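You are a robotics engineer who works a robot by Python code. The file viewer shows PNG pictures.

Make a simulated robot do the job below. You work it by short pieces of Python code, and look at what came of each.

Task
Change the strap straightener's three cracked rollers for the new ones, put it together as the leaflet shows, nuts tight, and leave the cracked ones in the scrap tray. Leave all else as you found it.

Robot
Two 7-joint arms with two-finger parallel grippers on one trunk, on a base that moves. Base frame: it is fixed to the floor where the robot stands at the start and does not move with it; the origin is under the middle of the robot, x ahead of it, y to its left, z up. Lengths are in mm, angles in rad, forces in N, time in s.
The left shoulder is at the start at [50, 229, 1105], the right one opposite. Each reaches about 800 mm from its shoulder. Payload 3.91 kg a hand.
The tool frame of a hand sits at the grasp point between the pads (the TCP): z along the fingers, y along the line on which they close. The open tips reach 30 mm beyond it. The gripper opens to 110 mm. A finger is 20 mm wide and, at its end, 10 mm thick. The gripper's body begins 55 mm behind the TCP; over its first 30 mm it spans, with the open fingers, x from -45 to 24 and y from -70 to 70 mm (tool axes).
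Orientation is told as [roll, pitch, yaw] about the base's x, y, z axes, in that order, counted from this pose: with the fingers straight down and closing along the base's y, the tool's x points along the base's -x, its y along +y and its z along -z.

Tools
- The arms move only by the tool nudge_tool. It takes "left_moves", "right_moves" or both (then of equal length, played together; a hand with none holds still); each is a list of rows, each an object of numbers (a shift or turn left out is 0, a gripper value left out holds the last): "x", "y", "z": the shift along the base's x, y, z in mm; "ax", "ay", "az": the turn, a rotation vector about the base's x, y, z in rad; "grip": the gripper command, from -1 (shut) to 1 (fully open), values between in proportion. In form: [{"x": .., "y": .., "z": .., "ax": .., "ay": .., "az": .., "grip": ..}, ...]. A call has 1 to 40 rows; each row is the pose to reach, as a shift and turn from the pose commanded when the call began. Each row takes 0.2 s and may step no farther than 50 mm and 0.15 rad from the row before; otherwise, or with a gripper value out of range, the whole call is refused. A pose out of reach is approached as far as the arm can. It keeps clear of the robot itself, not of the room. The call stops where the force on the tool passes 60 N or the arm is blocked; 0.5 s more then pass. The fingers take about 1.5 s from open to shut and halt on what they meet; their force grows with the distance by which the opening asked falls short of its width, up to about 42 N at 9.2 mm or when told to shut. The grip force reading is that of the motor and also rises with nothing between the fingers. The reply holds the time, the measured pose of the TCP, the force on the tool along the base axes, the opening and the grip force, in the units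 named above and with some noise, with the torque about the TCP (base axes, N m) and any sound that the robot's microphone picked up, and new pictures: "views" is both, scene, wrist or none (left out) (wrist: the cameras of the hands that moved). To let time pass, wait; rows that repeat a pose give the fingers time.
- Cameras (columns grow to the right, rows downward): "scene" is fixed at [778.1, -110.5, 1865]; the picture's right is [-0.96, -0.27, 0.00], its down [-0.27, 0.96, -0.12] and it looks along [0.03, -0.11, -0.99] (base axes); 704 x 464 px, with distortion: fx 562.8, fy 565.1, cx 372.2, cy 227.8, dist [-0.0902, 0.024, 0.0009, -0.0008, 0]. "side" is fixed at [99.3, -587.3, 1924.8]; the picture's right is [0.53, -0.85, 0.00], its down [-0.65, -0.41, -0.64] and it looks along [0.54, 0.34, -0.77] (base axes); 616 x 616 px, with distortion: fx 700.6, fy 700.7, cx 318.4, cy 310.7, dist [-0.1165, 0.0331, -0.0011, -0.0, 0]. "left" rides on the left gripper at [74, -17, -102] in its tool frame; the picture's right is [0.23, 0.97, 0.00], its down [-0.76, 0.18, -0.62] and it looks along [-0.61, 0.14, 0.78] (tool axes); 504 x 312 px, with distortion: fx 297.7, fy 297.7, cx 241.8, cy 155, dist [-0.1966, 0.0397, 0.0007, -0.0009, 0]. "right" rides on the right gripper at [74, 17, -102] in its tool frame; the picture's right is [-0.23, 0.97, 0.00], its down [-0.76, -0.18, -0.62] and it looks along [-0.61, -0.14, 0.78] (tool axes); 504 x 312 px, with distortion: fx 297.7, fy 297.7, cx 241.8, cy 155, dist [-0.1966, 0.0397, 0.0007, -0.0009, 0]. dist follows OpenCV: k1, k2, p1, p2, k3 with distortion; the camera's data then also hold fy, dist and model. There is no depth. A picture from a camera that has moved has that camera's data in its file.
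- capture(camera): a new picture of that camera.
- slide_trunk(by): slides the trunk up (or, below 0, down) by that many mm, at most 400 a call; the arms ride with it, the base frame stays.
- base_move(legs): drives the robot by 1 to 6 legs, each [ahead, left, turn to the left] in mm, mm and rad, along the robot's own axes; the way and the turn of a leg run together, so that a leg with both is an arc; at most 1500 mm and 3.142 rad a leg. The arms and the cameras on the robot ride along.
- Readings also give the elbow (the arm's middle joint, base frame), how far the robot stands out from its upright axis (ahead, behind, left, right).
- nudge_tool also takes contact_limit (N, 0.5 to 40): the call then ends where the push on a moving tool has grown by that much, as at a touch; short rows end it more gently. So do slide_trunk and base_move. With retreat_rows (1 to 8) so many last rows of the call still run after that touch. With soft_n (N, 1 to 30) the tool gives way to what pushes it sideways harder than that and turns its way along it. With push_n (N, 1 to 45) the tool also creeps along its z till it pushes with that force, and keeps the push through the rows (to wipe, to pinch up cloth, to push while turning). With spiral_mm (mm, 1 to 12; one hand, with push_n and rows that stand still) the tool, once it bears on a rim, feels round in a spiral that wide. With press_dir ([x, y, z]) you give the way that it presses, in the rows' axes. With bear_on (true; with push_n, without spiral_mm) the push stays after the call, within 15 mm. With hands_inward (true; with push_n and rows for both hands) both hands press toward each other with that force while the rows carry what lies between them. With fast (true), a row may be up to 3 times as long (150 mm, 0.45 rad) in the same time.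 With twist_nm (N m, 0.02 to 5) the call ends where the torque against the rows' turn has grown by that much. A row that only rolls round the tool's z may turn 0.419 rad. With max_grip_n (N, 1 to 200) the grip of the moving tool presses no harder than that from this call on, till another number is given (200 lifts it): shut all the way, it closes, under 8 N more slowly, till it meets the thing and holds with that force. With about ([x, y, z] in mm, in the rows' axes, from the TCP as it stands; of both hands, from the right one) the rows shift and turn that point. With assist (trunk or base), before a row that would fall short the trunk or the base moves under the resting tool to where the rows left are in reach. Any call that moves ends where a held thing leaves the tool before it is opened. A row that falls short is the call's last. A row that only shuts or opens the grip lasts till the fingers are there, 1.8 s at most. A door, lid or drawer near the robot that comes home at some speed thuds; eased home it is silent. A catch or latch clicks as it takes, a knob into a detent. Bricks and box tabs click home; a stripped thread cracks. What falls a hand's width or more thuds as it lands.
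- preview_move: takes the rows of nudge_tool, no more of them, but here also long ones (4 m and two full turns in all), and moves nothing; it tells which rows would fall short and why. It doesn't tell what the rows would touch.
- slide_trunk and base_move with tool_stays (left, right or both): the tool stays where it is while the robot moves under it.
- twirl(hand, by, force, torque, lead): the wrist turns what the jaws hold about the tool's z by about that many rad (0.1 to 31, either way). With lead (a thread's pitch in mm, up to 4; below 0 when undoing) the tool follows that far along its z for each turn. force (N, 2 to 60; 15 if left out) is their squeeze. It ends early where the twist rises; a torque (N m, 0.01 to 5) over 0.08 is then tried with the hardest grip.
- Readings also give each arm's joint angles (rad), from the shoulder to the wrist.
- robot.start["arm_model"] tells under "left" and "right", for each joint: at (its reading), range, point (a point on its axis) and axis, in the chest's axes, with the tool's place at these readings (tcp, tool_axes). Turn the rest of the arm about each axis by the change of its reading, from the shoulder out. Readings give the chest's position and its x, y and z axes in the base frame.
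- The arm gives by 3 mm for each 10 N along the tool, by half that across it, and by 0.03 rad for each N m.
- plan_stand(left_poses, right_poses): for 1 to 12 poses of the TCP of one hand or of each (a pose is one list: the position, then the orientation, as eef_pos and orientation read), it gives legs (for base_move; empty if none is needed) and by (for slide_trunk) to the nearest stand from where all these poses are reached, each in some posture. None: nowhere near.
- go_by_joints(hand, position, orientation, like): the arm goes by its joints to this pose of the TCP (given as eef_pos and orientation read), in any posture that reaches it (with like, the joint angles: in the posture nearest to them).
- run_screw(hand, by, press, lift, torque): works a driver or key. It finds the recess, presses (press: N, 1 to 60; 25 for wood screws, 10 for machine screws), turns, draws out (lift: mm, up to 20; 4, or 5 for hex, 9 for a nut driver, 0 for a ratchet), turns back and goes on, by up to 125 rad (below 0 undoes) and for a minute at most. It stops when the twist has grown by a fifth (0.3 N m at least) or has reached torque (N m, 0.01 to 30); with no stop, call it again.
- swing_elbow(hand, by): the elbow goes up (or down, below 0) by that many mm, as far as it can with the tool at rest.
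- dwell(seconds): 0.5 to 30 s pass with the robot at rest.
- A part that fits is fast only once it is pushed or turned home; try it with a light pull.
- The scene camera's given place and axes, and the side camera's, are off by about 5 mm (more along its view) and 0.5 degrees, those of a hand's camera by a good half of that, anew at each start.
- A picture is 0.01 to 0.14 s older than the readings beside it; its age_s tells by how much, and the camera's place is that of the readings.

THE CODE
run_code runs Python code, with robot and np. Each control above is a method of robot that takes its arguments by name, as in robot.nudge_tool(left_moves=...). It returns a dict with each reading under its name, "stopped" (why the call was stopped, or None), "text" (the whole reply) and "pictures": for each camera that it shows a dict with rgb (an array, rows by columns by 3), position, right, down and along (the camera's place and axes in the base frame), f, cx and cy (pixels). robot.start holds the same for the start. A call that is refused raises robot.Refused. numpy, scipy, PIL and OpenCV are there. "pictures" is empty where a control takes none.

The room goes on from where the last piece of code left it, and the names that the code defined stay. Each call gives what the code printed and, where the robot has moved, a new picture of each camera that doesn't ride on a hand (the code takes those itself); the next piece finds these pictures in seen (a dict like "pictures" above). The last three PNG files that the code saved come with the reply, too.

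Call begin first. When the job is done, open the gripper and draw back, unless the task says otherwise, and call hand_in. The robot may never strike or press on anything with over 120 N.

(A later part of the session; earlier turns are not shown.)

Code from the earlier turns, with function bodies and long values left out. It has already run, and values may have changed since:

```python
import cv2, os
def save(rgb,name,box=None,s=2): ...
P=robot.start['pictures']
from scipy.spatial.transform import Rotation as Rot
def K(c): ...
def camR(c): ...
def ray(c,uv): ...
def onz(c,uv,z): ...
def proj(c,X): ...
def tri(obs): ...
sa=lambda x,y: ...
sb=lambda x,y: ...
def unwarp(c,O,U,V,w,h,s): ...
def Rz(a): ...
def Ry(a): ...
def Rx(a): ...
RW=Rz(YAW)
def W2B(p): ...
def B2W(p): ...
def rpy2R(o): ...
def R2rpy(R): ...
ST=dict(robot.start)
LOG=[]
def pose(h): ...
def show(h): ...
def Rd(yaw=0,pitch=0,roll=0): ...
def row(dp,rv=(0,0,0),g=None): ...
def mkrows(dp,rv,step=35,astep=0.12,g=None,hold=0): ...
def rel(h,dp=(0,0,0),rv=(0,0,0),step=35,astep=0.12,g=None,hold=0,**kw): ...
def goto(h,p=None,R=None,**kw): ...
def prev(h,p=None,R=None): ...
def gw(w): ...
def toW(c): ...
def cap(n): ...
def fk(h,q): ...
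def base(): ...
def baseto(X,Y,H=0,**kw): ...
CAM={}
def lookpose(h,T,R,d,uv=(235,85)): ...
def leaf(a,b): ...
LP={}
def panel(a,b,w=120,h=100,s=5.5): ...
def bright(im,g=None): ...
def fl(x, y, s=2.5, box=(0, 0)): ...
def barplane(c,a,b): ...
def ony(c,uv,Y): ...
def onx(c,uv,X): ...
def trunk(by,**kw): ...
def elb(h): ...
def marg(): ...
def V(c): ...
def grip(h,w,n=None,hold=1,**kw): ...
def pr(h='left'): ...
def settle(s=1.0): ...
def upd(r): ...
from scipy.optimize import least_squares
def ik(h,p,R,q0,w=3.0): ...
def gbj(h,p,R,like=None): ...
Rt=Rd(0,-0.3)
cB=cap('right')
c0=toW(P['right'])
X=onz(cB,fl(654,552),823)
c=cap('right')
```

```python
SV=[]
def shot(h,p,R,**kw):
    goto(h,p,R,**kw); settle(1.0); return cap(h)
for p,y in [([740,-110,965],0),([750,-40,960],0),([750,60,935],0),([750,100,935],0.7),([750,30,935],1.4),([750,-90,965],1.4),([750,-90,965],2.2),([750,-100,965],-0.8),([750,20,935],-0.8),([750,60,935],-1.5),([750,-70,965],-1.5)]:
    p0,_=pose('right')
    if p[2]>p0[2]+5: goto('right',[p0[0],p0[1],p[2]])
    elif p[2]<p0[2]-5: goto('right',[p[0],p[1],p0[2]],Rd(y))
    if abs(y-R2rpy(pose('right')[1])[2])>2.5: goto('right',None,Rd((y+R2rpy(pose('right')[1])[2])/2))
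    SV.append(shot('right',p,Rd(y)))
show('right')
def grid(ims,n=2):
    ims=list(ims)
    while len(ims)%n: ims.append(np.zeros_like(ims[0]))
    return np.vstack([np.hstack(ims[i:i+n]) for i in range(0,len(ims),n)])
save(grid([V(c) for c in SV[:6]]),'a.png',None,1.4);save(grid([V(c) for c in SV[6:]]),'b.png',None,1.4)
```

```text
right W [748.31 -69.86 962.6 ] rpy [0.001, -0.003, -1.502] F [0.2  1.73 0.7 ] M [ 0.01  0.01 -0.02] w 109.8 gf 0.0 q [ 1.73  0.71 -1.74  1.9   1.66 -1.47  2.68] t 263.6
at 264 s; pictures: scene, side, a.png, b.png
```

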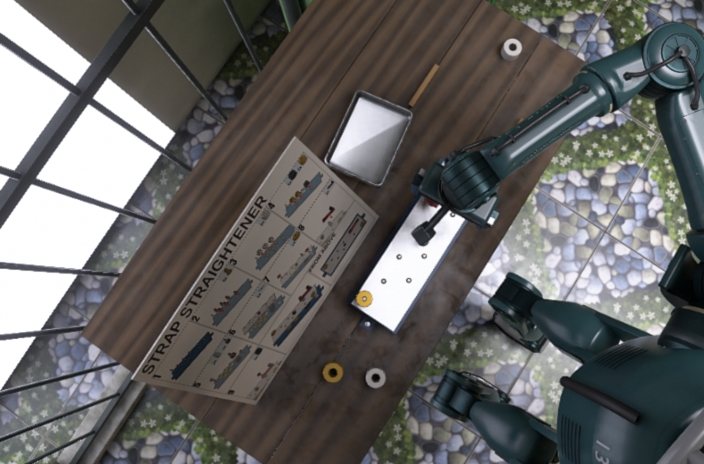

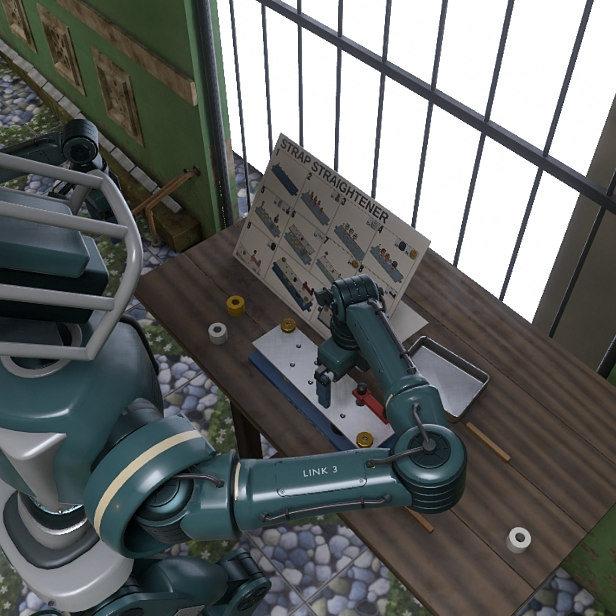

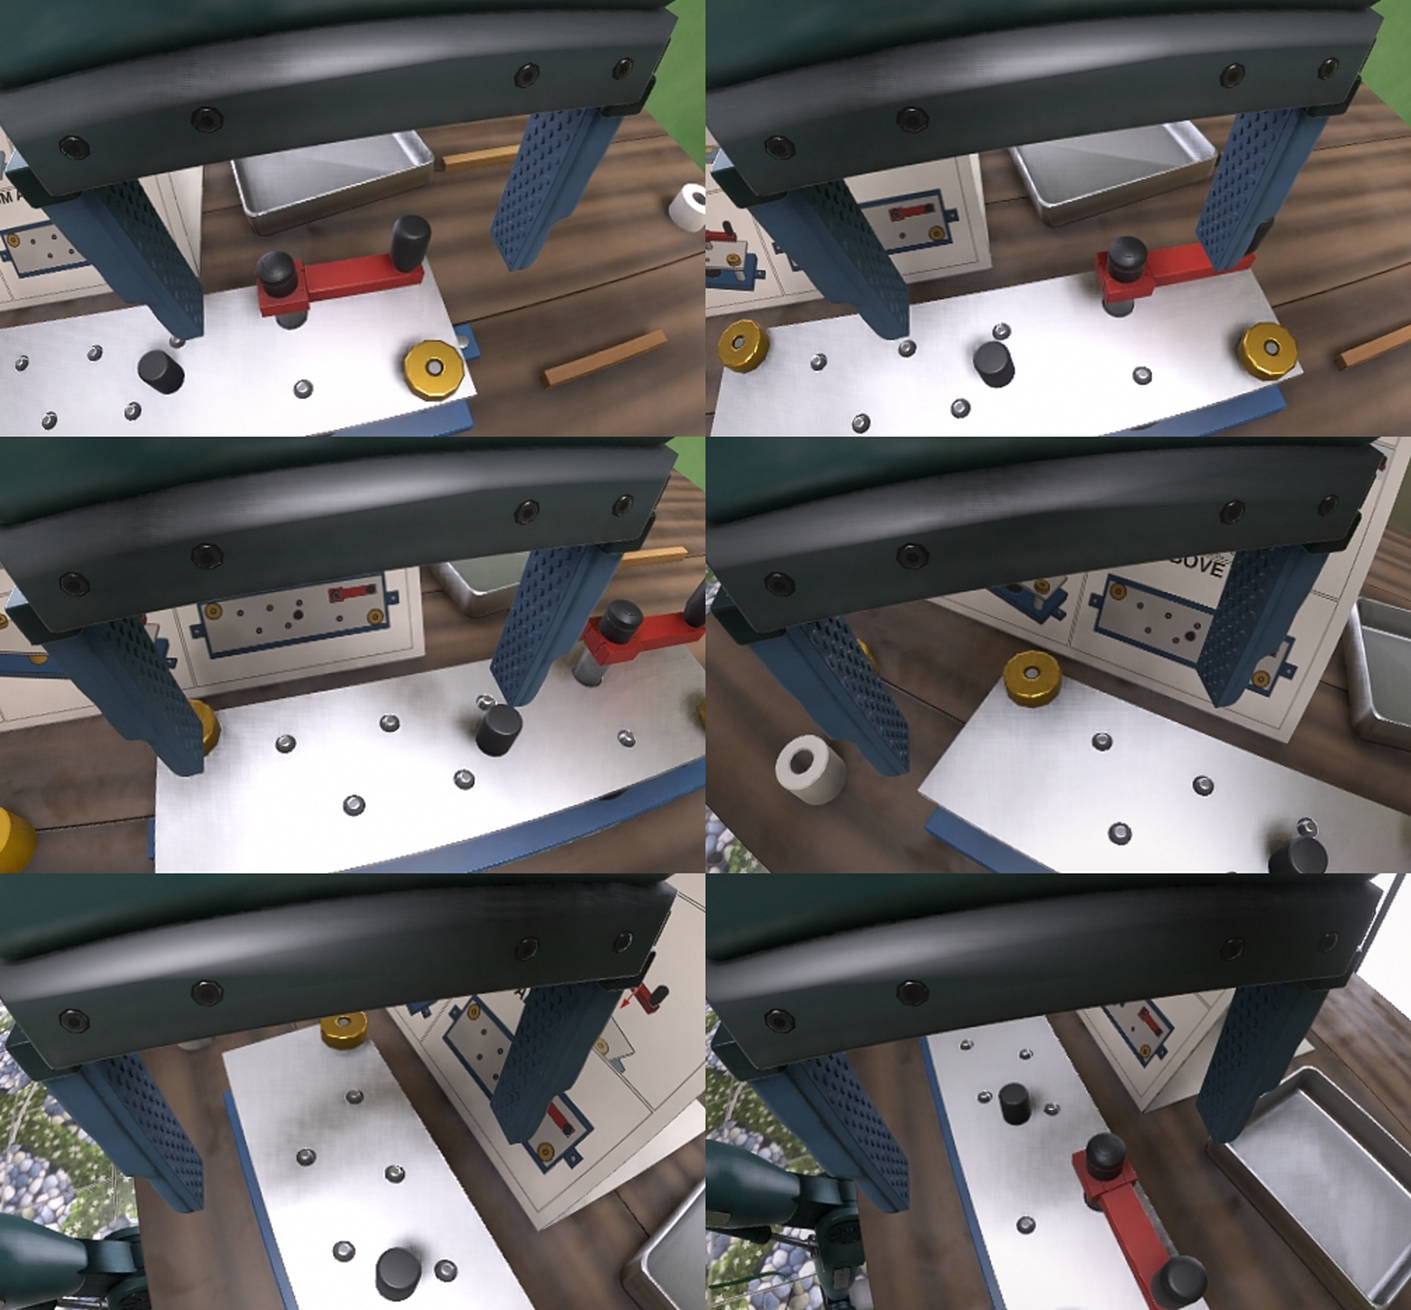

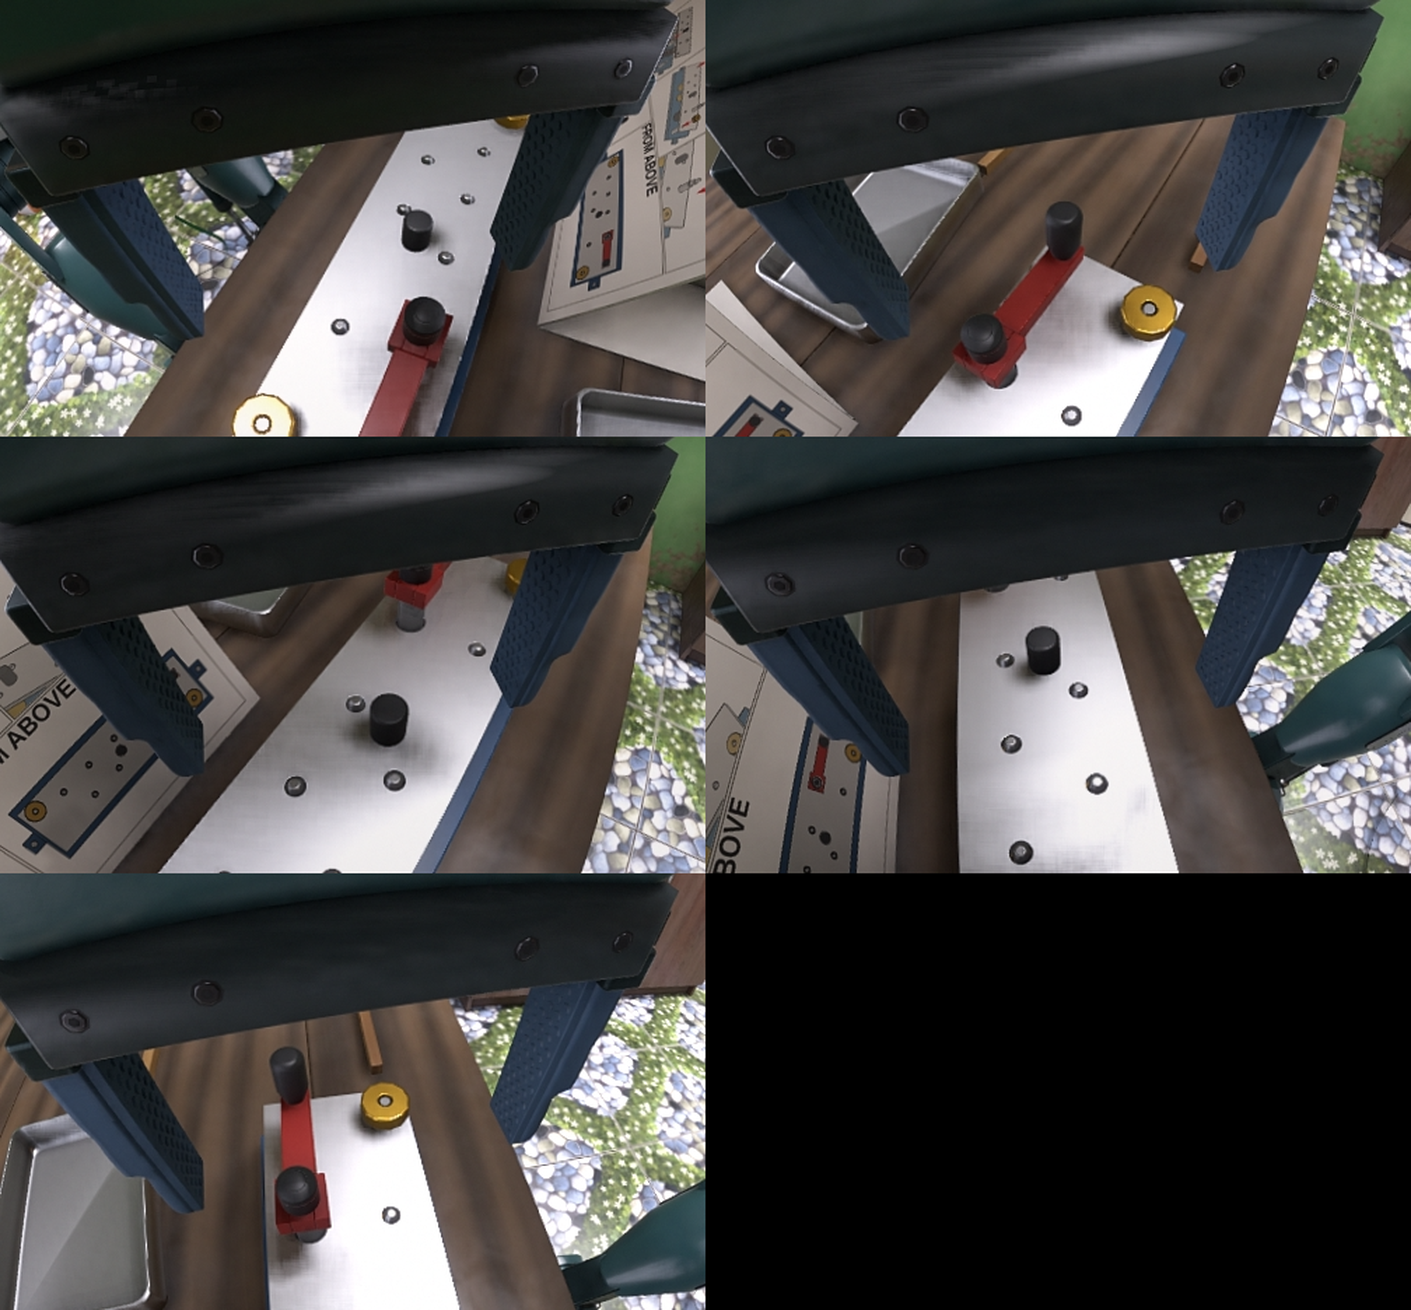

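```python
from scipy import ndimage as ndi
def gp(i,x,y,s=1.4,n=2):
    return fl(x-(i%n)*504*s,y-(i//n)*312*s,s)
raw={0:{'w1':(22,362),'w2':(95,352),'y1':(49,420),'y2':(132,410),'bk':(303,388),'sR':(435,367)},
1:{'w1':(818,361),'w2':(907,348),'w3':(1002,330),'y1':(861,422),'y2':(960,407),'bk':(1142,375),'sR':(1271,347),'sL':(738,342)},
2:{'w1':(285,743),'w2':(390,722),'y1':(353,804),'y2':(463,778),'bk':(626,738)},
3:{'w1':(1102,741),'w2':(1203,785),'y1':(1120,833),'sL':(1031,673)},
4:{'w1':(354,1096),'w2':(395,1173),'w3':(446,1270),'y1':(306,1156),'y2':(343,1250)},
5:{'y1':(966,1044),'w2':(1025,1054),'y2':(985,1097),'w3':(1052,1109),'bk':(1025,1224)},
6:{'y1':(428,160),'w1':(484,151),'w2':(467,199),'w3':(446,258),'bk':(340,326),'sR':(262,424)},
7:{'bk':(1071,414),'sR':(1150,309)},
8:{'w3':(355,703),'w2':(295,786),'y2':(394,780),'bk':(477,649)},
9:{'w3':(1005,660),'y2':(1078,690),'w2':(1011,743),'y1':(1096,783),'w1':(1021,852)},
10:{'bk':(391,1215),'sR':(385,1101)}}
OBS=[(i,k,np.array(gp(i%6,*v))) for i,d in raw.items() for k,v in d.items()]
names=sorted({k for _,k,_ in OBS})
F0={k:tri([(SV[i],uv) for i,kk,uv in OBS if kk==k]) for k in names}
for k in names: print(k,*F0[k])
for c in SV: print(c['R'].T@(c['position']-c['tcp']),Rot.from_matrix(camR(c)@c['R']@camR(CAM['right']).T).as_rotvec()*1000)
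```

```text
bk [731.16 -74.93 854.88] [1.6  1.14 0.81 2.52 5.32 2.13 1.47 2.23]
sL [783.57 142.46 869.07] [0.77 0.77]
sR [ 722.51 -140.51  869.18] [1.85 1.16 5.02 1.13 2.26]
w1 [771.16  95.62 855.67] [0.34 1.62 2.06 0.73 2.12 4.25 4.1 ]
w2 [771.18  43.33 855.19] [0.62 1.51 1.9  0.63 1.77 2.09 4.81 1.85 4.13]
w3 [771.15  -9.32 854.7 ] [1.99 1.87 1.66 4.39 2.29 3.85]
y1 [734.02  69.56 855.06] [0.69 1.91 2.56 0.72 1.85 1.52 4.46 4.44]
y2 [734.83  17.81 855.31] [0.83 1.1  1.55 3.15 2.65 1.34 3.57]
[  74.26   17.18 -103.14] [0.07 0.38 0.19]
[  75.5    18.2  -103.59] [ 1.91  0.16 -0.28]
[  74.51   20.08 -104.29] [1.43 2.14 1.07]
[  74.62   19.23 -103.9 ] [-1.28  1.05  0.55]
[  72.35   18.27 -101.54] [ 0.05 -2.67 -0.43]
[  73.13   16.9  -102.7 ] [ 0.09 -1.89 -0.48]
[  71.43   20.12 -102.19] [-1.47  0.43 -0.71]
[  74.91   16.35 -103.91] [ 1.4  -0.94 -0.25]
[  75.76   16.45 -101.31] [-1.14 -0.43 -0.59]
[  75.     15.81 -101.58] [ 2.19 -0.42 -0.27]
[  75.37   17.43 -103.71] [0.55 1.76 1.29]
at 264 s; pictures: none, as the robot has not moved
```

```python
EX=np.array([1.,0,0]);EY=np.array([0,1.,0]);EZ=np.array([0,0,1.])
def ortho(c,C,w,h=None,s=8):
    h=h or w
    # top view: picture right = -Y, picture down = -X
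    return unwarp(c,np.array(C,float)+EY*w/2+EX*h/2,-EY,-EX,w,h,s)
def samp(c,X,ch=None):
    im=np.asarray(c['rgb'],np.float32); g=im.mean(2) if ch is None else im@np.array(ch,np.float32)
    p=proj(c,X.reshape(-1,3)).reshape(-1,2)
    return ndi.map_coordinates(g,[p[:,1],p[:,0]],order=1,mode='nearest').reshape(X.shape[:-1])
def circfit(c,C,r0,sign=1,dr=1.5,ch=None,it=3,ang=None,fixr=False):
    C=np.array(C,float);r=r0
    th=np.linspace(0,2*np.pi,72,endpoint=False) if ang is None else ang
    D=np.c_[np.cos(th),np.sin(th),0*th]
    for _ in range(it):
        rs=r+np.linspace(-dr,dr,41)
        g=samp(c,C+rs[None,:,None]*D[:,None,:],ch)
        d=ndi.gaussian_filter1d(g,2.5,axis=1,order=1,mode='nearest'); d=np.abs(d) if sign==0 else sign*d
        j=d.argmax(1);w=np.sqrt(np.clip(d.max(1),0,None));w/=w.max()+1e-9;Pn=C[:2]+rs[j][:,None]*D[:,:2]
        s=least_squares(lambda x:w*(np.linalg.norm(Pn-x[:2],axis=1)-(r0 if fixr else x[2])),[C[0],C[1],r],loss='soft_l1',f_scale=0.1)
        C[:2]=s.x[:2];r=r0 if fixr else s.x[2]
    return C,r,np.median(np.abs(s.fun))
OB2=[]
for i,k,uv in OBS:
    c=SV[i];C=onz(c,uv,F0[k][0][2])
    C2,r,e=circfit(c,C,4.5,1 if k[0]!='s' else 1,1.5,None if k[0]!='s' else (1,0,-1))
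    OB2.append((i,k,proj(c,C2))); print(i,k,np.round(C2-C,1)[:2],round(r,2),round(e,2),end=' | ')
def mount(c,x,mode):
    if mode=='cam': Rc=camR(c).T;o=c['position']
    else: Rc=c['R']@camR(NOM[c.get('hand','right')]).T;o=c['tcp']+c['R']@NOM[c.get('hand','right')]['position']
    o=o+Rc@x[:3];Rc=Rc@Rot.from_rotvec(x[3:6]/1000).as_matrix()
    return dict(c,position=o,right=Rc[:,0],down=Rc[:,1],along=Rc[:,2])
NOM={'right':dict(CAM['right'],position=np.array([74.,17,-102])),'left':dict(CAM['left'],position=np.array([74.,-17,-102]))}
def BA(views,obs,mode,X0):
    nm=sorted({k for _,k,_ in obs})
    def f(x):
        cs=[mount(c,x,mode) for c in views];Xs=dict(zip(nm,x[6:].reshape(-1,3)))
        return np.r_[np.concatenate([proj(cs[i],Xs[k])-uv for i,k,uv in obs]),x[:3]/10,x[3:6]/20]
    s=least_squares(f,np.r_[np.zeros(6),np.concatenate([X0[k] for k in nm])],loss='soft_l1',f_scale=0.5,x_scale=1,diff_step=None)
    return s.x[:6],dict(zip(nm,s.x[6:].reshape(-1,3))),s.fun[:-6].reshape(-1,2)
print()
for mode in('cam','tcp'):
    x,Xs,res=BA(SV,OB2,mode,{k:v[0] for k,v in F0.items()}); print(mode,x,'rms px',np.sqrt((res**2).mean())); print(Xs)
```

```text
0 w1 [-0.5  0.3] 4.96 0.09 | 0 w2 [-0.6  0.1] 4.93 0.11 | 0 y1 [-0.2 -0.1] 5.01 0.08 | 0 y2 [-0.5 -0.2] 4.97 0.08 | 0 bk [-0.4  0.1] 5.06 0.07 | 0 sR [-0.   0.3] 4.11 0.07 | 1 w1 [-0.6 -0.4] 5.03 0.08 | 1 w2 [-0.1  0. ] 5.06 0.07 | 1 w3 [-0.7  0.5] 5.02 0.06 | 1 y1 [-0.7  0.1] 5.05 0.06 | 1 y2 [-0.6 -0. ] 5.0 0.06 | 1 bk [-0.1 -0. ] 5.04 0.07 | 1 sR [-0.3 -0.1] 4.1 0.07 | 1 sL [ 0.  -0.3] 3.9 0.13 | 2 w1 [-0.3 -0.1] 5.01 0.04 | 2 w2 [-0.5  0.5] 5.08 0.1 | 2 y1 [-0.6 -0.2] 4.99 0.06 | 2 y2 [-0.7 -0.2] 4.99 0.05 | 2 bk [-0.3  0.1] 5.14 0.09 | 3 w1 [-0.3 -0. ] 5.05 0.12 | 3 w2 [-0.3 -0.1] 5.06 0.07 | 3 y1 [-0.3 -0. ] 5.09 0.06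 | 3 sL [ 0.3 -0.2] 3.87 0.07 | 4 w1 [-0.  -0.7] 5.02 0.06 | 4 w2 [-0.4 -0.3] 4.95 0.08 | 4 w3 [-0.4 -0.2] 5.07 0.07 | 4 y1 [-0.3 -0.6] 5.01 0.07 | 4 y2 [ 0.  -0.7] 4.97 0.07 | 5 y1 [ 0.2 -1. ] 5.09 0.14 | 5 w2 [ 0.4 -0.2] 4.94 0.11 | 5 y2 [-0.1  0.1] 4.82 0.12 | 5 w3 [-0.1  0. ] 4.9 0.13 | 5 bk [ 0.2 -0.8] 5.1 0.06 | 6 y1 [-0.4  0.2] 5.09 0.14 | 6 w1 [-0.4 -0.9] 4.96 0.12 | 6 w2 [0.1 0.2] 4.9 0.12 | 6 w3 [-0.4  0.1] 4.88 0.09 | 6 bk [-0.  -0.2] 4.86 0.07 | 6 sR [-0.2  0.1] 3.32 0.07 | 7 bk [-0.5  0.5] 5.06 0.06 | 7 sR [ 0.5 -0.2] 4.2 0.08 | 8 w3 [-0.4  0.4] 5.05 0.07 | 8 w2 [-0.1  0.1] 5.01 0.07 | 8 y2 [-0.1  0.1] 5.1 0.06 | 8 bk [0.1 0.4] 5.07 0.1 | 9 w3 [0.  0.2] 5.04 0.07 | 9 y2 [-0.1  0.1] 5.01 0.06 | 9 w2 [-0.   0.5] 5.03 0.1 | 9 y1 [-0.2  0.3] 5.08 0.07 | 9 w1 [0.2 0.2] 5.08 0.06 | 10 bk [ 0.2 -0. ] 5.02 0.07 | 10 sR [ 0.1 -0.2] 4.09 0.13 | 
cam [-3.35 -0.02 -0.07 -1.83  0.75  4.92] rms px 0.6369182274739759
{'bk': array([730.52, -76.19, 855.6 ]), 'sL': array([784.06, 138.8 , 870.78]), 'sR': array([ 721.53, -141.11,  870.76]), 'w1': array([772.27,  94.1 , 855.27]), 'w2': array([771.79,  41.83, 855.24]), 'w3': array([771.43, -10.24, 855.25]), 'y1': array([734.87,  68.17, 855.18]), 'y2': array([734.48,  16.02, 855.22])}
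tcp [-3.68  2.19 -1.84 -3.74  3.21 10.12] rms px 0.6479456770915176
{'bk': array([731.85, -76.39, 859.25]), 'sL': array([787.03, 138.55, 872.03]), 'sR': array([ 723.03, -140.77,  873.33]), 'w1': array([773.67,  92.72, 859.1 ]), 'w2': array([773.11,  40.59, 859.19]), 'w3': array([772.69, -11.39, 859.45]), 'y1': array([736.44,  67.08, 859.07]), 'y2': array([735.84,  14.79, 859.42])}
at 264 s; pictures: none, as the robot has not moved
```

```python
for i in range(4):
    c=cap('right'); print(c['position'],c['tcp'],c['age_s'],proj(c,circfit(c,onz(c,OB2[-2][2],855),5)[0])); settle(1)
xm,Xs,res=BA(SV,OB2,'cam',{k:v[0] for k,v in F0.items()})
xt,Xt,rest=BA(SV,OB2,'tcp',{k:v[0] for k,v in F0.items()})
for i,c in enumerate(SV):
    m=[j for j,o in enumerate(OB2) if o[0]==i]
    print(i,len(m),'cam res',res[m].mean(0),res[m].std(0),'tcp res',rest[m].mean(0),rest[m].std(0),'diff W',c['position']-c['tcp']-c['R']@NOM['right']['position'],np.round(R2rpy(c['R']),3).tolist())
```

```text
[ 760.39    6.83 1066.1 ] [748.31 -69.86 962.6 ] 0.073 [224.07  67.31]
[ 760.39    6.83 1066.1 ] [748.28 -69.77 962.6 ] 0.078 [224.11  67.32]
[ 760.39    6.83 1066.1 ] [748.31 -69.86 962.6 ] 0.083 [224.1  67.3]
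[ 760.39    6.83 1066.1 ] [748.31 -69.86 962.6 ] 0.087 [224.1   67.32]
0 6 cam res [0.01 0.25] [0.27 0.16] tcp res [-0.41  0.64] [0.11 0.12] diff W [-0.26  0.17  1.14] [0.005, 0.001, -0.001]
1 8 cam res [-0.05 -0.41] [0.19 0.12] tcp res [ 0.19 -0.6 ] [0.22 0.23] diff W [-1.5   1.21  1.59] [-0.001, -0.001, -0.001]
2 5 cam res [-0.11 -0.  ] [0.27 0.11] tcp res [1.1  1.89] [0.74 0.24] diff W [-0.51  3.08  2.29] [-0.001, -0.001, -0.001]
3 4 cam res [0.46 0.15] [0.32 0.16] tcp res [-0.63 -0.22] [0.47 0.31] diff W [-1.92  1.28  1.91] [0.005, -0.004, 0.705]
4 5 cam res [-0.11 -0.19] [0.05 0.12] tcp res [-0.13 -0.11] [0.13 0.08] diff W [-0.95  1.85 -0.47] [-0.002, 0.0, 1.393]
5 5 cam res [ 1.17 -0.23] [0.16 0.12] tcp res [-0.1   0.24] [0.19 0.15] diff W [0.25 0.84 0.7 ] [0.0, 0.0, 1.401]
6 6 cam res [-1.73  0.05] [0.18 0.03] tcp res [0.47 0.  ] [0.26 0.14] diff W [-4.04  0.22  0.19] [0.002, 0.001, 2.205]
7 2 cam res [ 0.03 -0.17] [0.03 0.01] tcp res [-0.11 -0.16] [0.21 0.03] diff W [-1.1   0.2   1.91] [0.001, 0.001, -0.801]
8 4 cam res [0.94 0.77] [0.39 0.18] tcp res [ 0.06 -0.6 ] [0.18 0.22] diff W [-1.62  0.88 -0.69] [0.001, 0.001, -0.801]
9 5 cam res [-0.22 -0.01] [0.1  0.12] tcp res [-0.31  0.1 ] [0.09 0.16] diff W [-1.26  0.9  -0.43] [0.0, -0.001, -1.495]
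10 2 cam res [-0.05  1.54] [0.13 0.01] tcp res [ 0.53 -0.12] [0.11 0.05] diff W [0.33 1.4  1.71] [0.001, -0.003, -1.502]
at 268 s; pictures: scene, side
```

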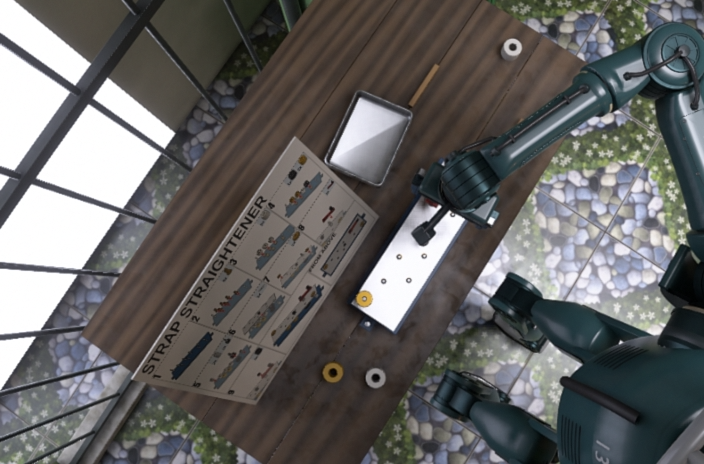

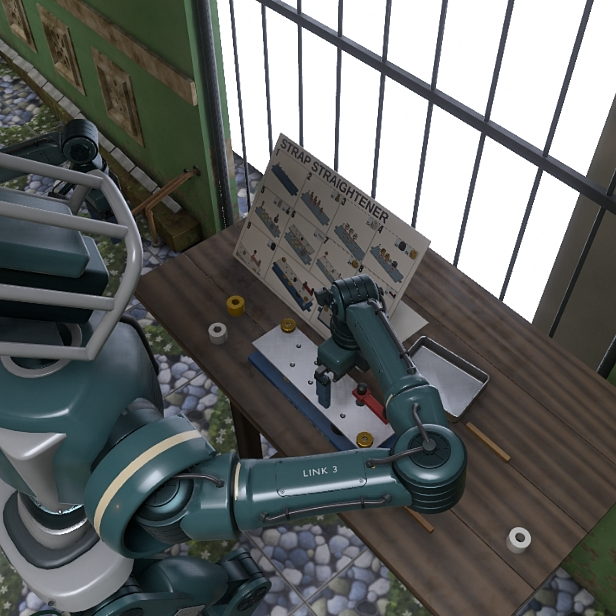

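```python
def mixcam(c,k):
    a=mount(c,np.zeros(6),'cam');b=mount(c,np.zeros(6),'tcp')
    return dict(c,**{n:b[n]+k*(a[n]-b[n]) for n in('position','right','down','along')})
for k in(-1,-0.5,0,0.3,0.5,0.7,1,1.5):
    x,X_,r_=BA([mixcam(c,k) for c in SV],OB2,'cam',Xs); print(k,x,np.sqrt((r_**2).mean()).round(3),X_['w2'])
# joint readings at each shot
def logat(c):
    for l in LOG[::-1]:
        if 'right_eef_pos' in l and np.allclose(B2W(l['right_eef_pos']),c['tcp']): return l
for c in SV:
    l=logat(c);t,R,_,_=fk('right',np.array(l['right_joint angles']));A=np.array(l['chest axes']).T
    tw=B2W(np.array(l['chest position'])+A@t);Rw=RW.T@A@R
    print('tcp-fk',c['tcp']-tw,Rot.from_matrix(c['R']@Rw.T).as_rotvec()*1000,'cam-fk',c['position']-tw-Rw@NOM['right']['position'],Rot.from_matrix(camR(c).T@camR(NOM['right'])@Rw.T).as_rotvec()*1000,B2W(l['chest position']))
```

```text
-1 [-3.51  2.93 -1.47 -4.02  1.92 16.36] 1.616 [774.62  39.32 860.09]
-0.5 [-3.71  2.69 -1.79 -3.84  3.03 13.32] 1.108 [773.87  39.94 859.84]
0 [-3.68  2.19 -1.84 -3.74  3.21 10.12] 0.648 [773.11  40.59 859.19]
0.3 [-3.36  1.78 -1.66 -3.02  1.63  8.01] 0.445 [772.67  40.97 858.3 ]
0.5 [-3.11  1.36 -1.19 -2.04  0.25  6.64] 0.394 [772.38  41.19 857.29]
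0.7 [-3.09  0.77 -0.58 -1.56 -0.04  5.73] 0.441 [772.12  41.43 856.26]
1 [-3.35 -0.01 -0.07 -1.83  0.75  4.92] 0.637 [771.79  41.83 855.24]
1.5 [-3.52 -0.96  0.22 -2.07  0.93  3.31] 1.071 [771.17  42.51 853.99]
tcp-fk [-1.05  1.37 -1.51] [-0.72  0.74  0.58] cam-fk [-1.25  1.57 -0.33] [-1.15  0.76  0.49] [ 320.35   78.17 1148.4 ]
tcp-fk [ 0.5  -1.22  0.39] [ 1.58 -0.41 -0.29] cam-fk [-1.04 -0.15  1.98] [ 1.19 -2.28 -0.6 ] [ 320.12   79.25 1149.2 ]
tcp-fk [-0.21 -1.48 -1.63] [ 1.97 -0.44 -0.35] cam-fk [-0.76  1.42  0.66] [-0.63 -1.3  -0.85] [ 319.76   78.73 1149.6 ]
tcp-fk [-0.79  0.62  0.01] [0.21 0.05 1.74] cam-fk [-2.64  1.76  1.92] [-1.4   0.66  1.52] [ 320.95   78.25 1148.2 ]
tcp-fk [ 0.35 -1.5  -0.83] [ 0.32 -1.95 -0.73] cam-fk [-0.85  0.34 -1.38] [1.29 0.2  0.6 ] [ 319.71   79.23 1149.2 ]
tcp-fk [-0.37 -0.24 -2.6 ] [-0.49  0.8  -0.05] cam-fk [-0.05  0.65 -1.84] [0.28 2.4  0.75] [ 319.74   79.14 1149.  ]
tcp-fk [ 0.73  0.74 -1.54] [ 2.64 -1.56  4.32] cam-fk [-3.16  0.82 -1.49] [ 1.25 -2.04  3.5 ] [ 319.71   79.23 1149.  ]
tcp-fk [-0.44  0.38 -1.42] [-0.7  -0.19  1.66] cam-fk [-1.67  0.59  0.44] [-1.45 -1.67  2.05] [ 320.13   78.53 1143.9 ]
tcp-fk [ 0.74 -0.62  1.54] [ 0.56 -0.26 -0.76] cam-fk [-0.86  0.23  0.88] [ 1.9  -0.28 -0.96] [ 319.69   78.28 1147.7 ]
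tcp-fk [1.01 0.89 1.09] [ 1.79 -1.2   2.09] cam-fk [-0.53  1.64  0.81] [-0.45 -1.35  2.14] [ 319.65   78.06 1143.8 ]
tcp-fk [-0.94  0.24 -2.42] [ 0.48 -1.72  0.13] cam-fk [-0.79  1.6  -0.66] [0.29 0.53 0.04] [ 320.06   78.09 1147.9 ]
at 268 s; pictures: none, as the robot has not moved
```

```python
def fkW(h,l):
    t,R,_,_=fk(h,np.array(l[h+'_joint angles']));A=np.array(l['chest axes']).T
    Rw=RW.T@A@R;U,_,Vt=np.linalg.svd(Rw)
    return B2W(np.array(l['chest position'])+A@t),U@Vt
for c in SV: c['fk']=fkW('right',logat(c)); c['hand']='right'
def mix3(c,w):
    a=mount(c,np.zeros(6),'cam');b=mount(c,np.zeros(6),'tcp');d=mount(dict(c,tcp=c['fk'][0],R=c['fk'][1]),np.zeros(6),'tcp')
    return dict(c,**{n:w[0]*a[n]+w[1]*b[n]+w[2]*d[n] for n in('position','right','down','along')})
for w in[(0,0,1),(1/3,1/3,1/3),(.2,.2,.6),(.1,.1,.8),(.5,0,.5),(0,.5,.5)]:
    x,X_,r_=BA([mix3(c,w) for c in SV],OB2,'cam',Xs); print(np.round(w,2),x,np.sqrt((r_**2).mean()).round(3),X_['w2'])
```

```text
[0 0 1] [-3.58 -0.26  1.    0.75  4.55  3.04] 0.745 [772.31  41.35 854.67]
[0.33 0.33 0.33] [-3.12  0.35  0.19 -1.2   1.04  5.7 ] 0.339 [772.38  41.21 855.66]
[0.2 0.2 0.6] [-3.26 -0.1   0.83 -0.4   2.22  4.62] 0.448 [772.35  41.24 854.87]
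[0.1 0.1 0.8] [-3.41 -0.2   0.95  0.11  3.34  3.79] 0.585 [772.33  41.29 854.72]
[0.5 0.  0.5] [-3.28 -0.85  0.95 -1.6   1.73  4.4 ] 0.518 [772.03  41.6  854.11]
[0.  0.5 0.5] [-3.35  0.61  0.42 -0.85  2.77  6.3 ] 0.41 [772.7   40.91 856.05]
at 268 s; pictures: none, as the robot has not moved
```

```python
xm,Xs,_=BA([mix3(c,(1/3,1/3,1/3)) for c in SV],OB2,'cam',Xs); print(xm,Xs)
MX={'right':xm,'left':np.zeros(6)}
def toolcam(h):
    return mount(dict(NOM[h],hand=h),MX[h],'cam')
TC=toolcam('right')
c=SV[2]
im=cv2.resize(V(c),None,fx=5,fy=5,interpolation=cv2.INTER_CUBIC)
def vp(c,X,s): 
    p=np.atleast_2d(proj(c,X)); return (np.array([503,311])-p+.5)*s-.5
w=109.8
for sy in(1,-1):
    for x in(10,-10):
        for z in(30,20,0):
            p=vp(TC,[x,sy*w/2,z],5)[0]; cv2.circle(im,(int(p[0]),int(p[1])),3,(255,0,0),-1)
save(np.hstack([im[800:1300,450:900],im[600:1100,1650:2100]]),'a.png',None,1.5)
```

```text
[-3.12  0.35  0.19 -1.2   1.04  5.7 ] {'bk': array([731.38, -76.36, 855.4 ]), 'sL': array([784.67, 137.61, 870.98]), 'sR': array([ 722.51, -141.28,  869.99]), 'w1': array([772.82,  93.19, 855.74]), 'w2': array([772.38,  41.21, 855.66]), 'w3': array([772.05, -10.66, 855.54]), 'y1': array([735.64,  67.43, 855.76]), 'y2': array([735.1 ,  15.51, 855.75])}
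at 268 s; pictures: a.png
```

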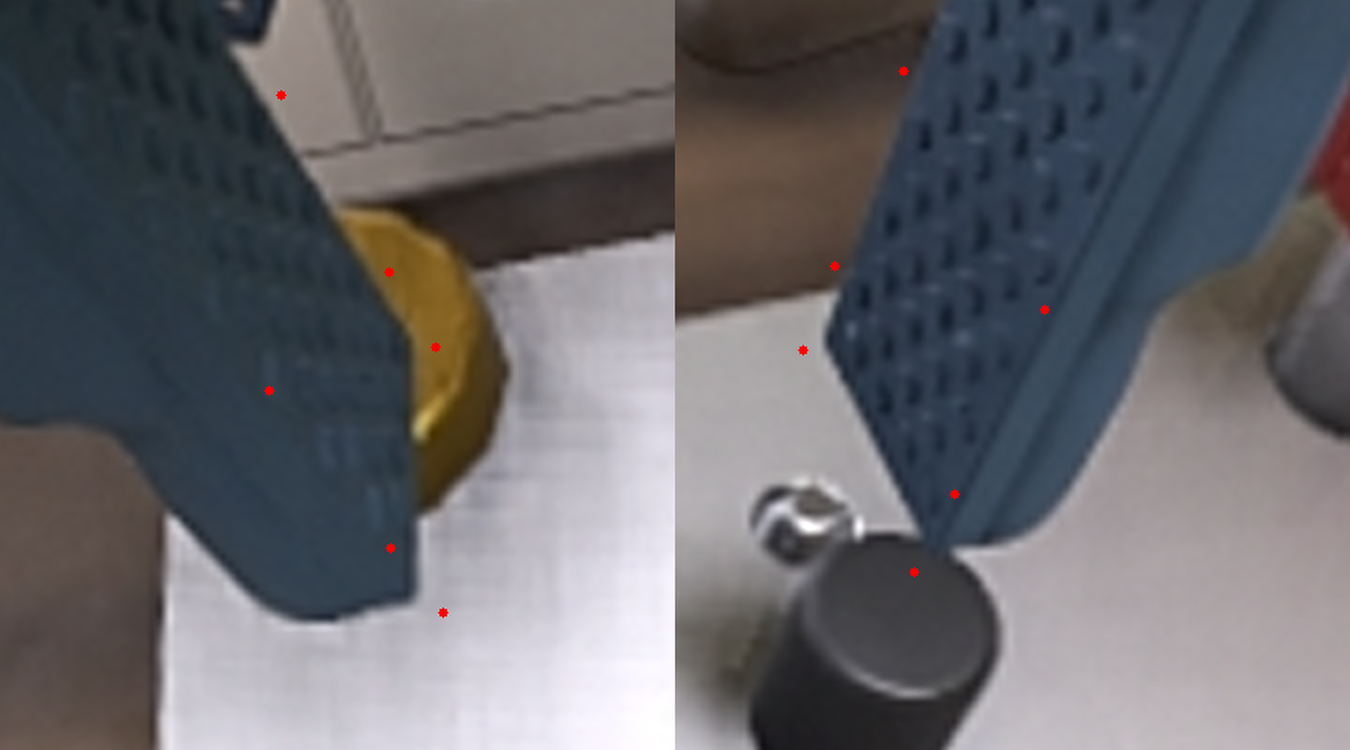

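```python
cor={'Lfar':(450+410/1.5,800+335/1.5),'Lnear':(450+417/1.5,800+597/1.5),'Rfar':(1650+(825-675)/1.5,600+340/1.5),'Rnear':(1650+(935-675)/1.5,600+548/1.5)}
for k,v in cor.items():
    uv=fl(*v,5); print(k,ony(TC,uv,54.9 if k[0]=='L' else -54.9),onz(TC,uv,30),onz(TC,uv,27))
print(TC['position'])
# same for the left hand, from its open picture
c=LP[255,72]; TL_=toolcam('left')
save(np.hstack([V(c)[150:260,130:190],V(c)[150:260,350:410]]),'a.png',None,8)
```

```text
Lfar [-7.72 54.9  24.37] [-11.37  56.73  30.  ] [-9.43 55.75 27.  ]
Lnear [11.17 54.9  24.81] [ 8.59 56.58 30.  ] [10.08 55.61 27.  ]
Rfar [ -8.12 -54.9   26.33] [-10.48 -56.87  30.  ] [ -8.55 -55.26  27.  ]
Rnear [ 10.66 -54.9   25.71] [  8.52 -57.21  30.  ] [ 10.01 -55.59  27.  ]
[  74.33   13.87 -102.07]
at 268 s; pictures: a.png
```

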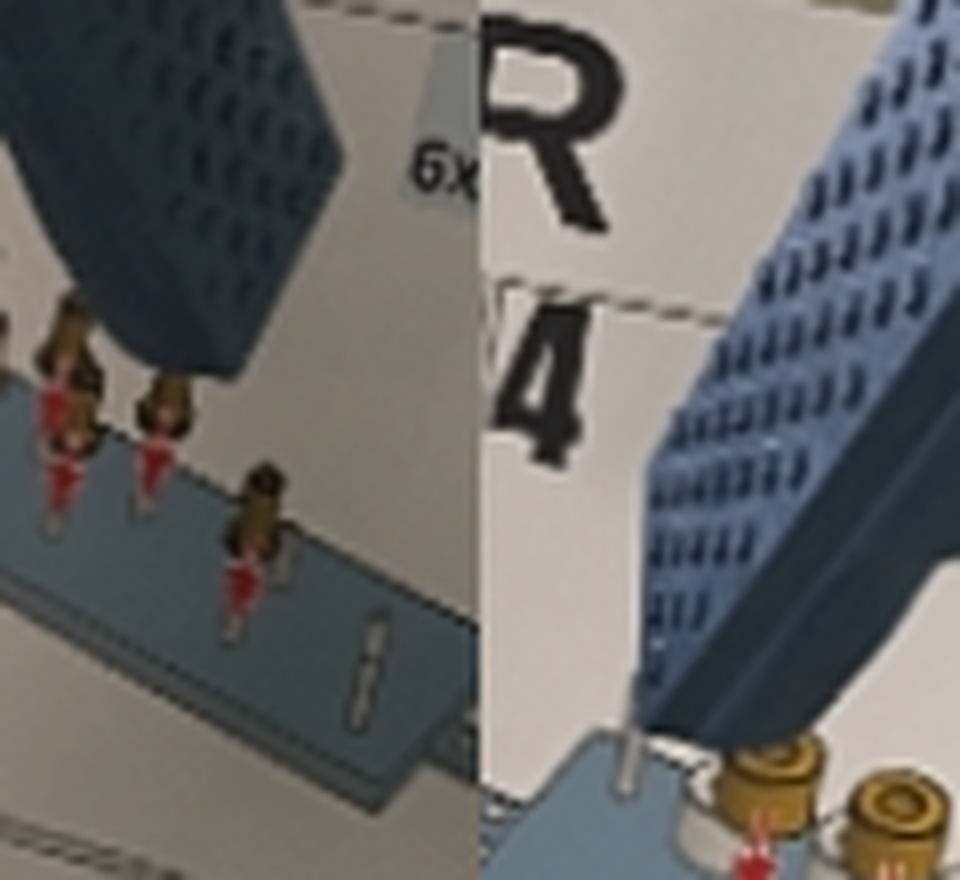

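```python
def cap2(h):
    c=cap(h); c['hand']=h; c['fk']=fkW(h,ST)
    m=mix3(c,(1/3,1/3,1/3)); Rc=camR(m).T
    Rt=Rc@camR(NOM[h]); m['tcp3']=m['position']-Rt@NOM[h]['position']; m['R3']=Rt
    m['raw']=c
    return mount(m,MX[h],'cam')
def est(h):
    c=cap2(h); return c['tcp3'],c['R3']
def fine(h,p,R,tol=0.5,n=4,gain=0.85,v=False,**kw):
    p=np.array(p,float)
    for i in range(n+1):
        settle(0.9 if i==0 else 0.6); pe,Re=est(h); dp=p-pe; rv=Rot.from_matrix(R@Re.T).as_rotvec()
        if v: print('  err',dp,rv*1000)
        if (np.linalg.norm(dp[:2])<tol and abs(dp[2])<2*tol and np.linalg.norm(rv)<0.008) or i==n: break
        rel(h,dp*gain,rv*0.7,**kw)
    return pe,Re
goto('right',[730,-35,965],Rd(0),g=-1)
goto('right',[730,-35,900],Rd(0)); fine('right',[730,-35,895],Rd(0),v=True)
rel('right',(0,0,-20),step=1,contact_limit=2.5); settle(0.7); show('right'); print(est('right')[0], ST['right_mean force'])
rel('right',(0,0,-1)); settle(0.7); print(est('right')[0], ST['right_mean force'])
rel('right',(0,0,-1)); settle(0.7); print(est('right')[0], ST['right_mean force'])
c=cap2('right'); save(V(c),'a.png',None,2.5)
rel('right',(0,0,20))
```

```text
err [ 0.98  0.38 -4.25] [-1.13  1.95 -0.4 ]
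  err [-0.49 -1.1  -1.71] [-1.35  3.61 -1.28]
  err [ 0.29  0.62 -0.82] [-0.89  3.47 -0.28]
  err [ 0.69 -0.05  0.39] [ 4.29 -5.16 -0.48]
  err [-0.19  0.04  0.03] [-1.19  3.45  7.94]
STOPPED: stopped in row 14 (right hand): the force on the tool changed by as much as was asked; the commanded pose now 
right W [729.33 -34.16 884.3 ] rpy [0.0, -0.004, -0.009] F [ 0.31 -0.32  0.4 ] M [0.01 0.03 0.  ] w 0.0 gf 17.8 q [ 1.57  0.62 -1.8   1.91  1.49 -1.35  1.32] t 281.3
[730.   -34.52 884.11] [0.11, -0.33, -0.01]
[730.31 -34.65 884.33] [-0.61, 1.91, 2.15]
[730.18 -34.52 884.34] [-0.36, 0.63, 4.99]
at 284 s; pictures: scene, side, a.png
```

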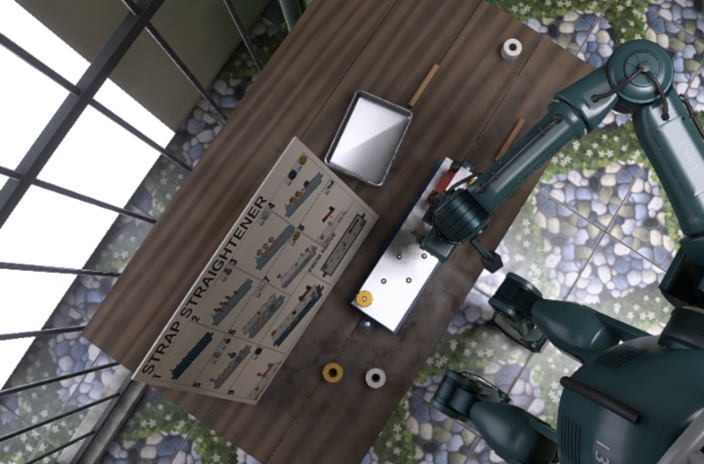

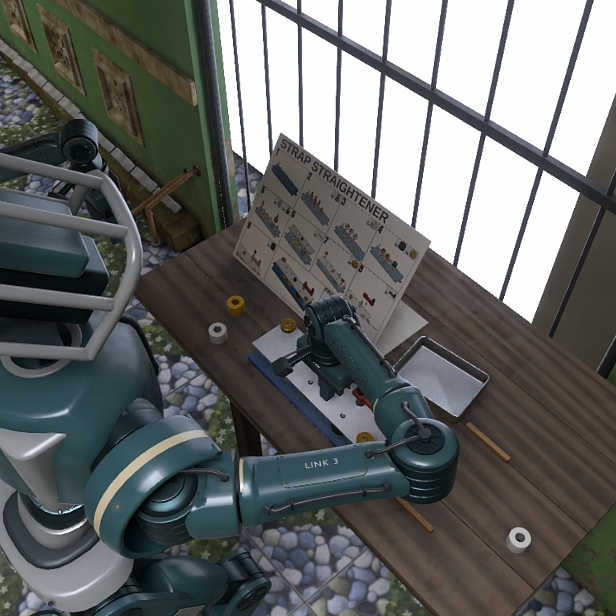

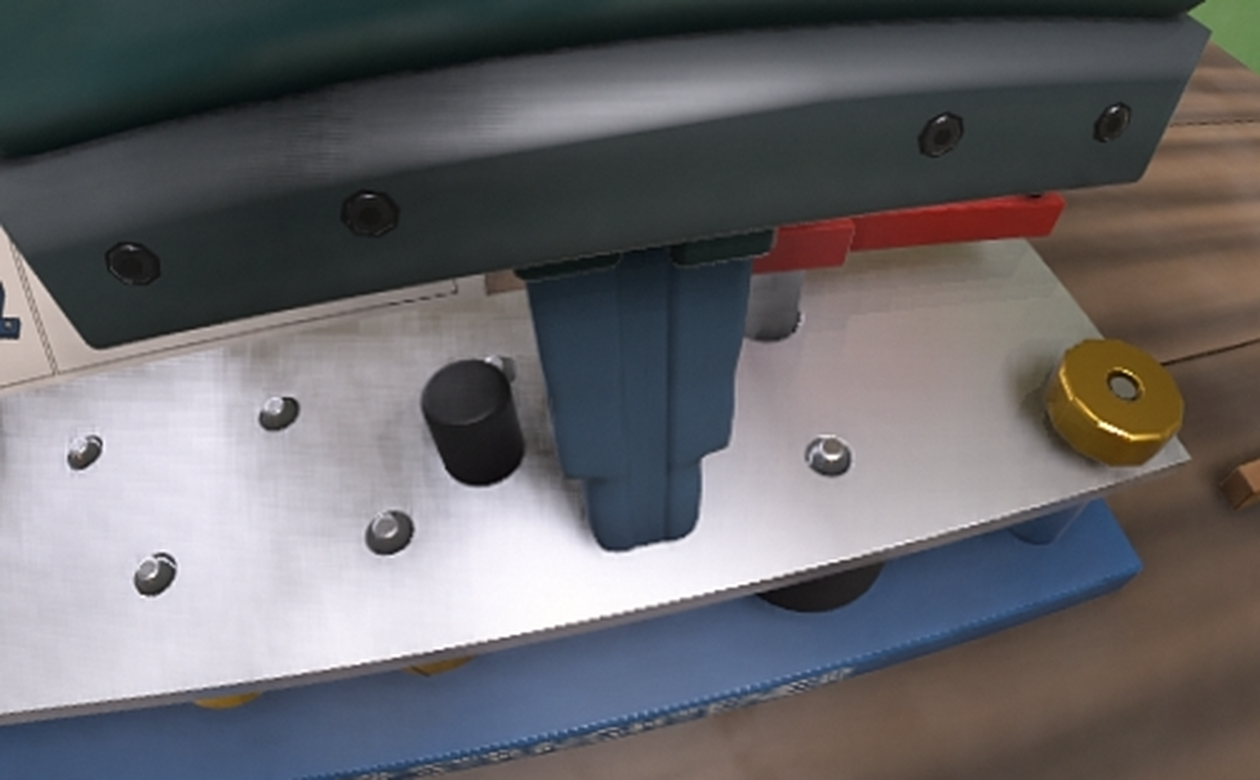

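```python
SVc=[mount(mix3(c,(1/3,1/3,1/3)),MX['right'],'cam') for c in SV]
F=dict(Xs)
def zoom(c,X,half=45,s=6):
    p=vp(c,X,1)[0]; M=np.array([[s,0,half*s-s*p[0]],[0,s,half*s-s*p[1]]]); return cv2.warpAffine(V(c),M,(2*half*s,2*half*s),flags=cv2.INTER_CUBIC)
raw2={'cap':{0:(275,267),1:(1127,252),5:(1105,1147),6:(425,314),7:(982,330),10:(297,1183)},
'handle':{0:(412,228),7:(1065,212),10:(287,1059)},
'knob':{0:(155,365),1:(992,357),2:(501,719),4:(398,1268),5:(1014,1094),6:(417,222),8:(389,709),9:(1043,638)}}
for k,d in raw2.items():
    X,e=tri([(SVc[i],gp(i%6,*v)) for i,v in d.items()]); F[k]=X; print(k,X,e)
save(grid([zoom(SVc[i],F['cap']-[0,0,15],40,5) for i in(0,1,2,5,7,10)],3),'a.png',None,1.1)
save(grid([zoom(SVc[i],F['sR']-[0,0,5],30,7) for i in(0,1,7,10)]+[zoom(SVc[3],F['sL'],30,7),zoom(c,F['sR'],30,7)],3),'b.png',None,1)
```

```text
cap [774.26 -76.63 906.77] [0.62 0.84 0.95 0.4  1.15 0.31]
handle [ 773.82 -141.74  915.8 ] [0.31 1.08 0.79]
knob [750.59  -5.81 875.2 ] [0.66 0.29 0.9  0.86 0.79 1.01 0.3  0.69]
at 284 s; pictures: a.png, b.png
```

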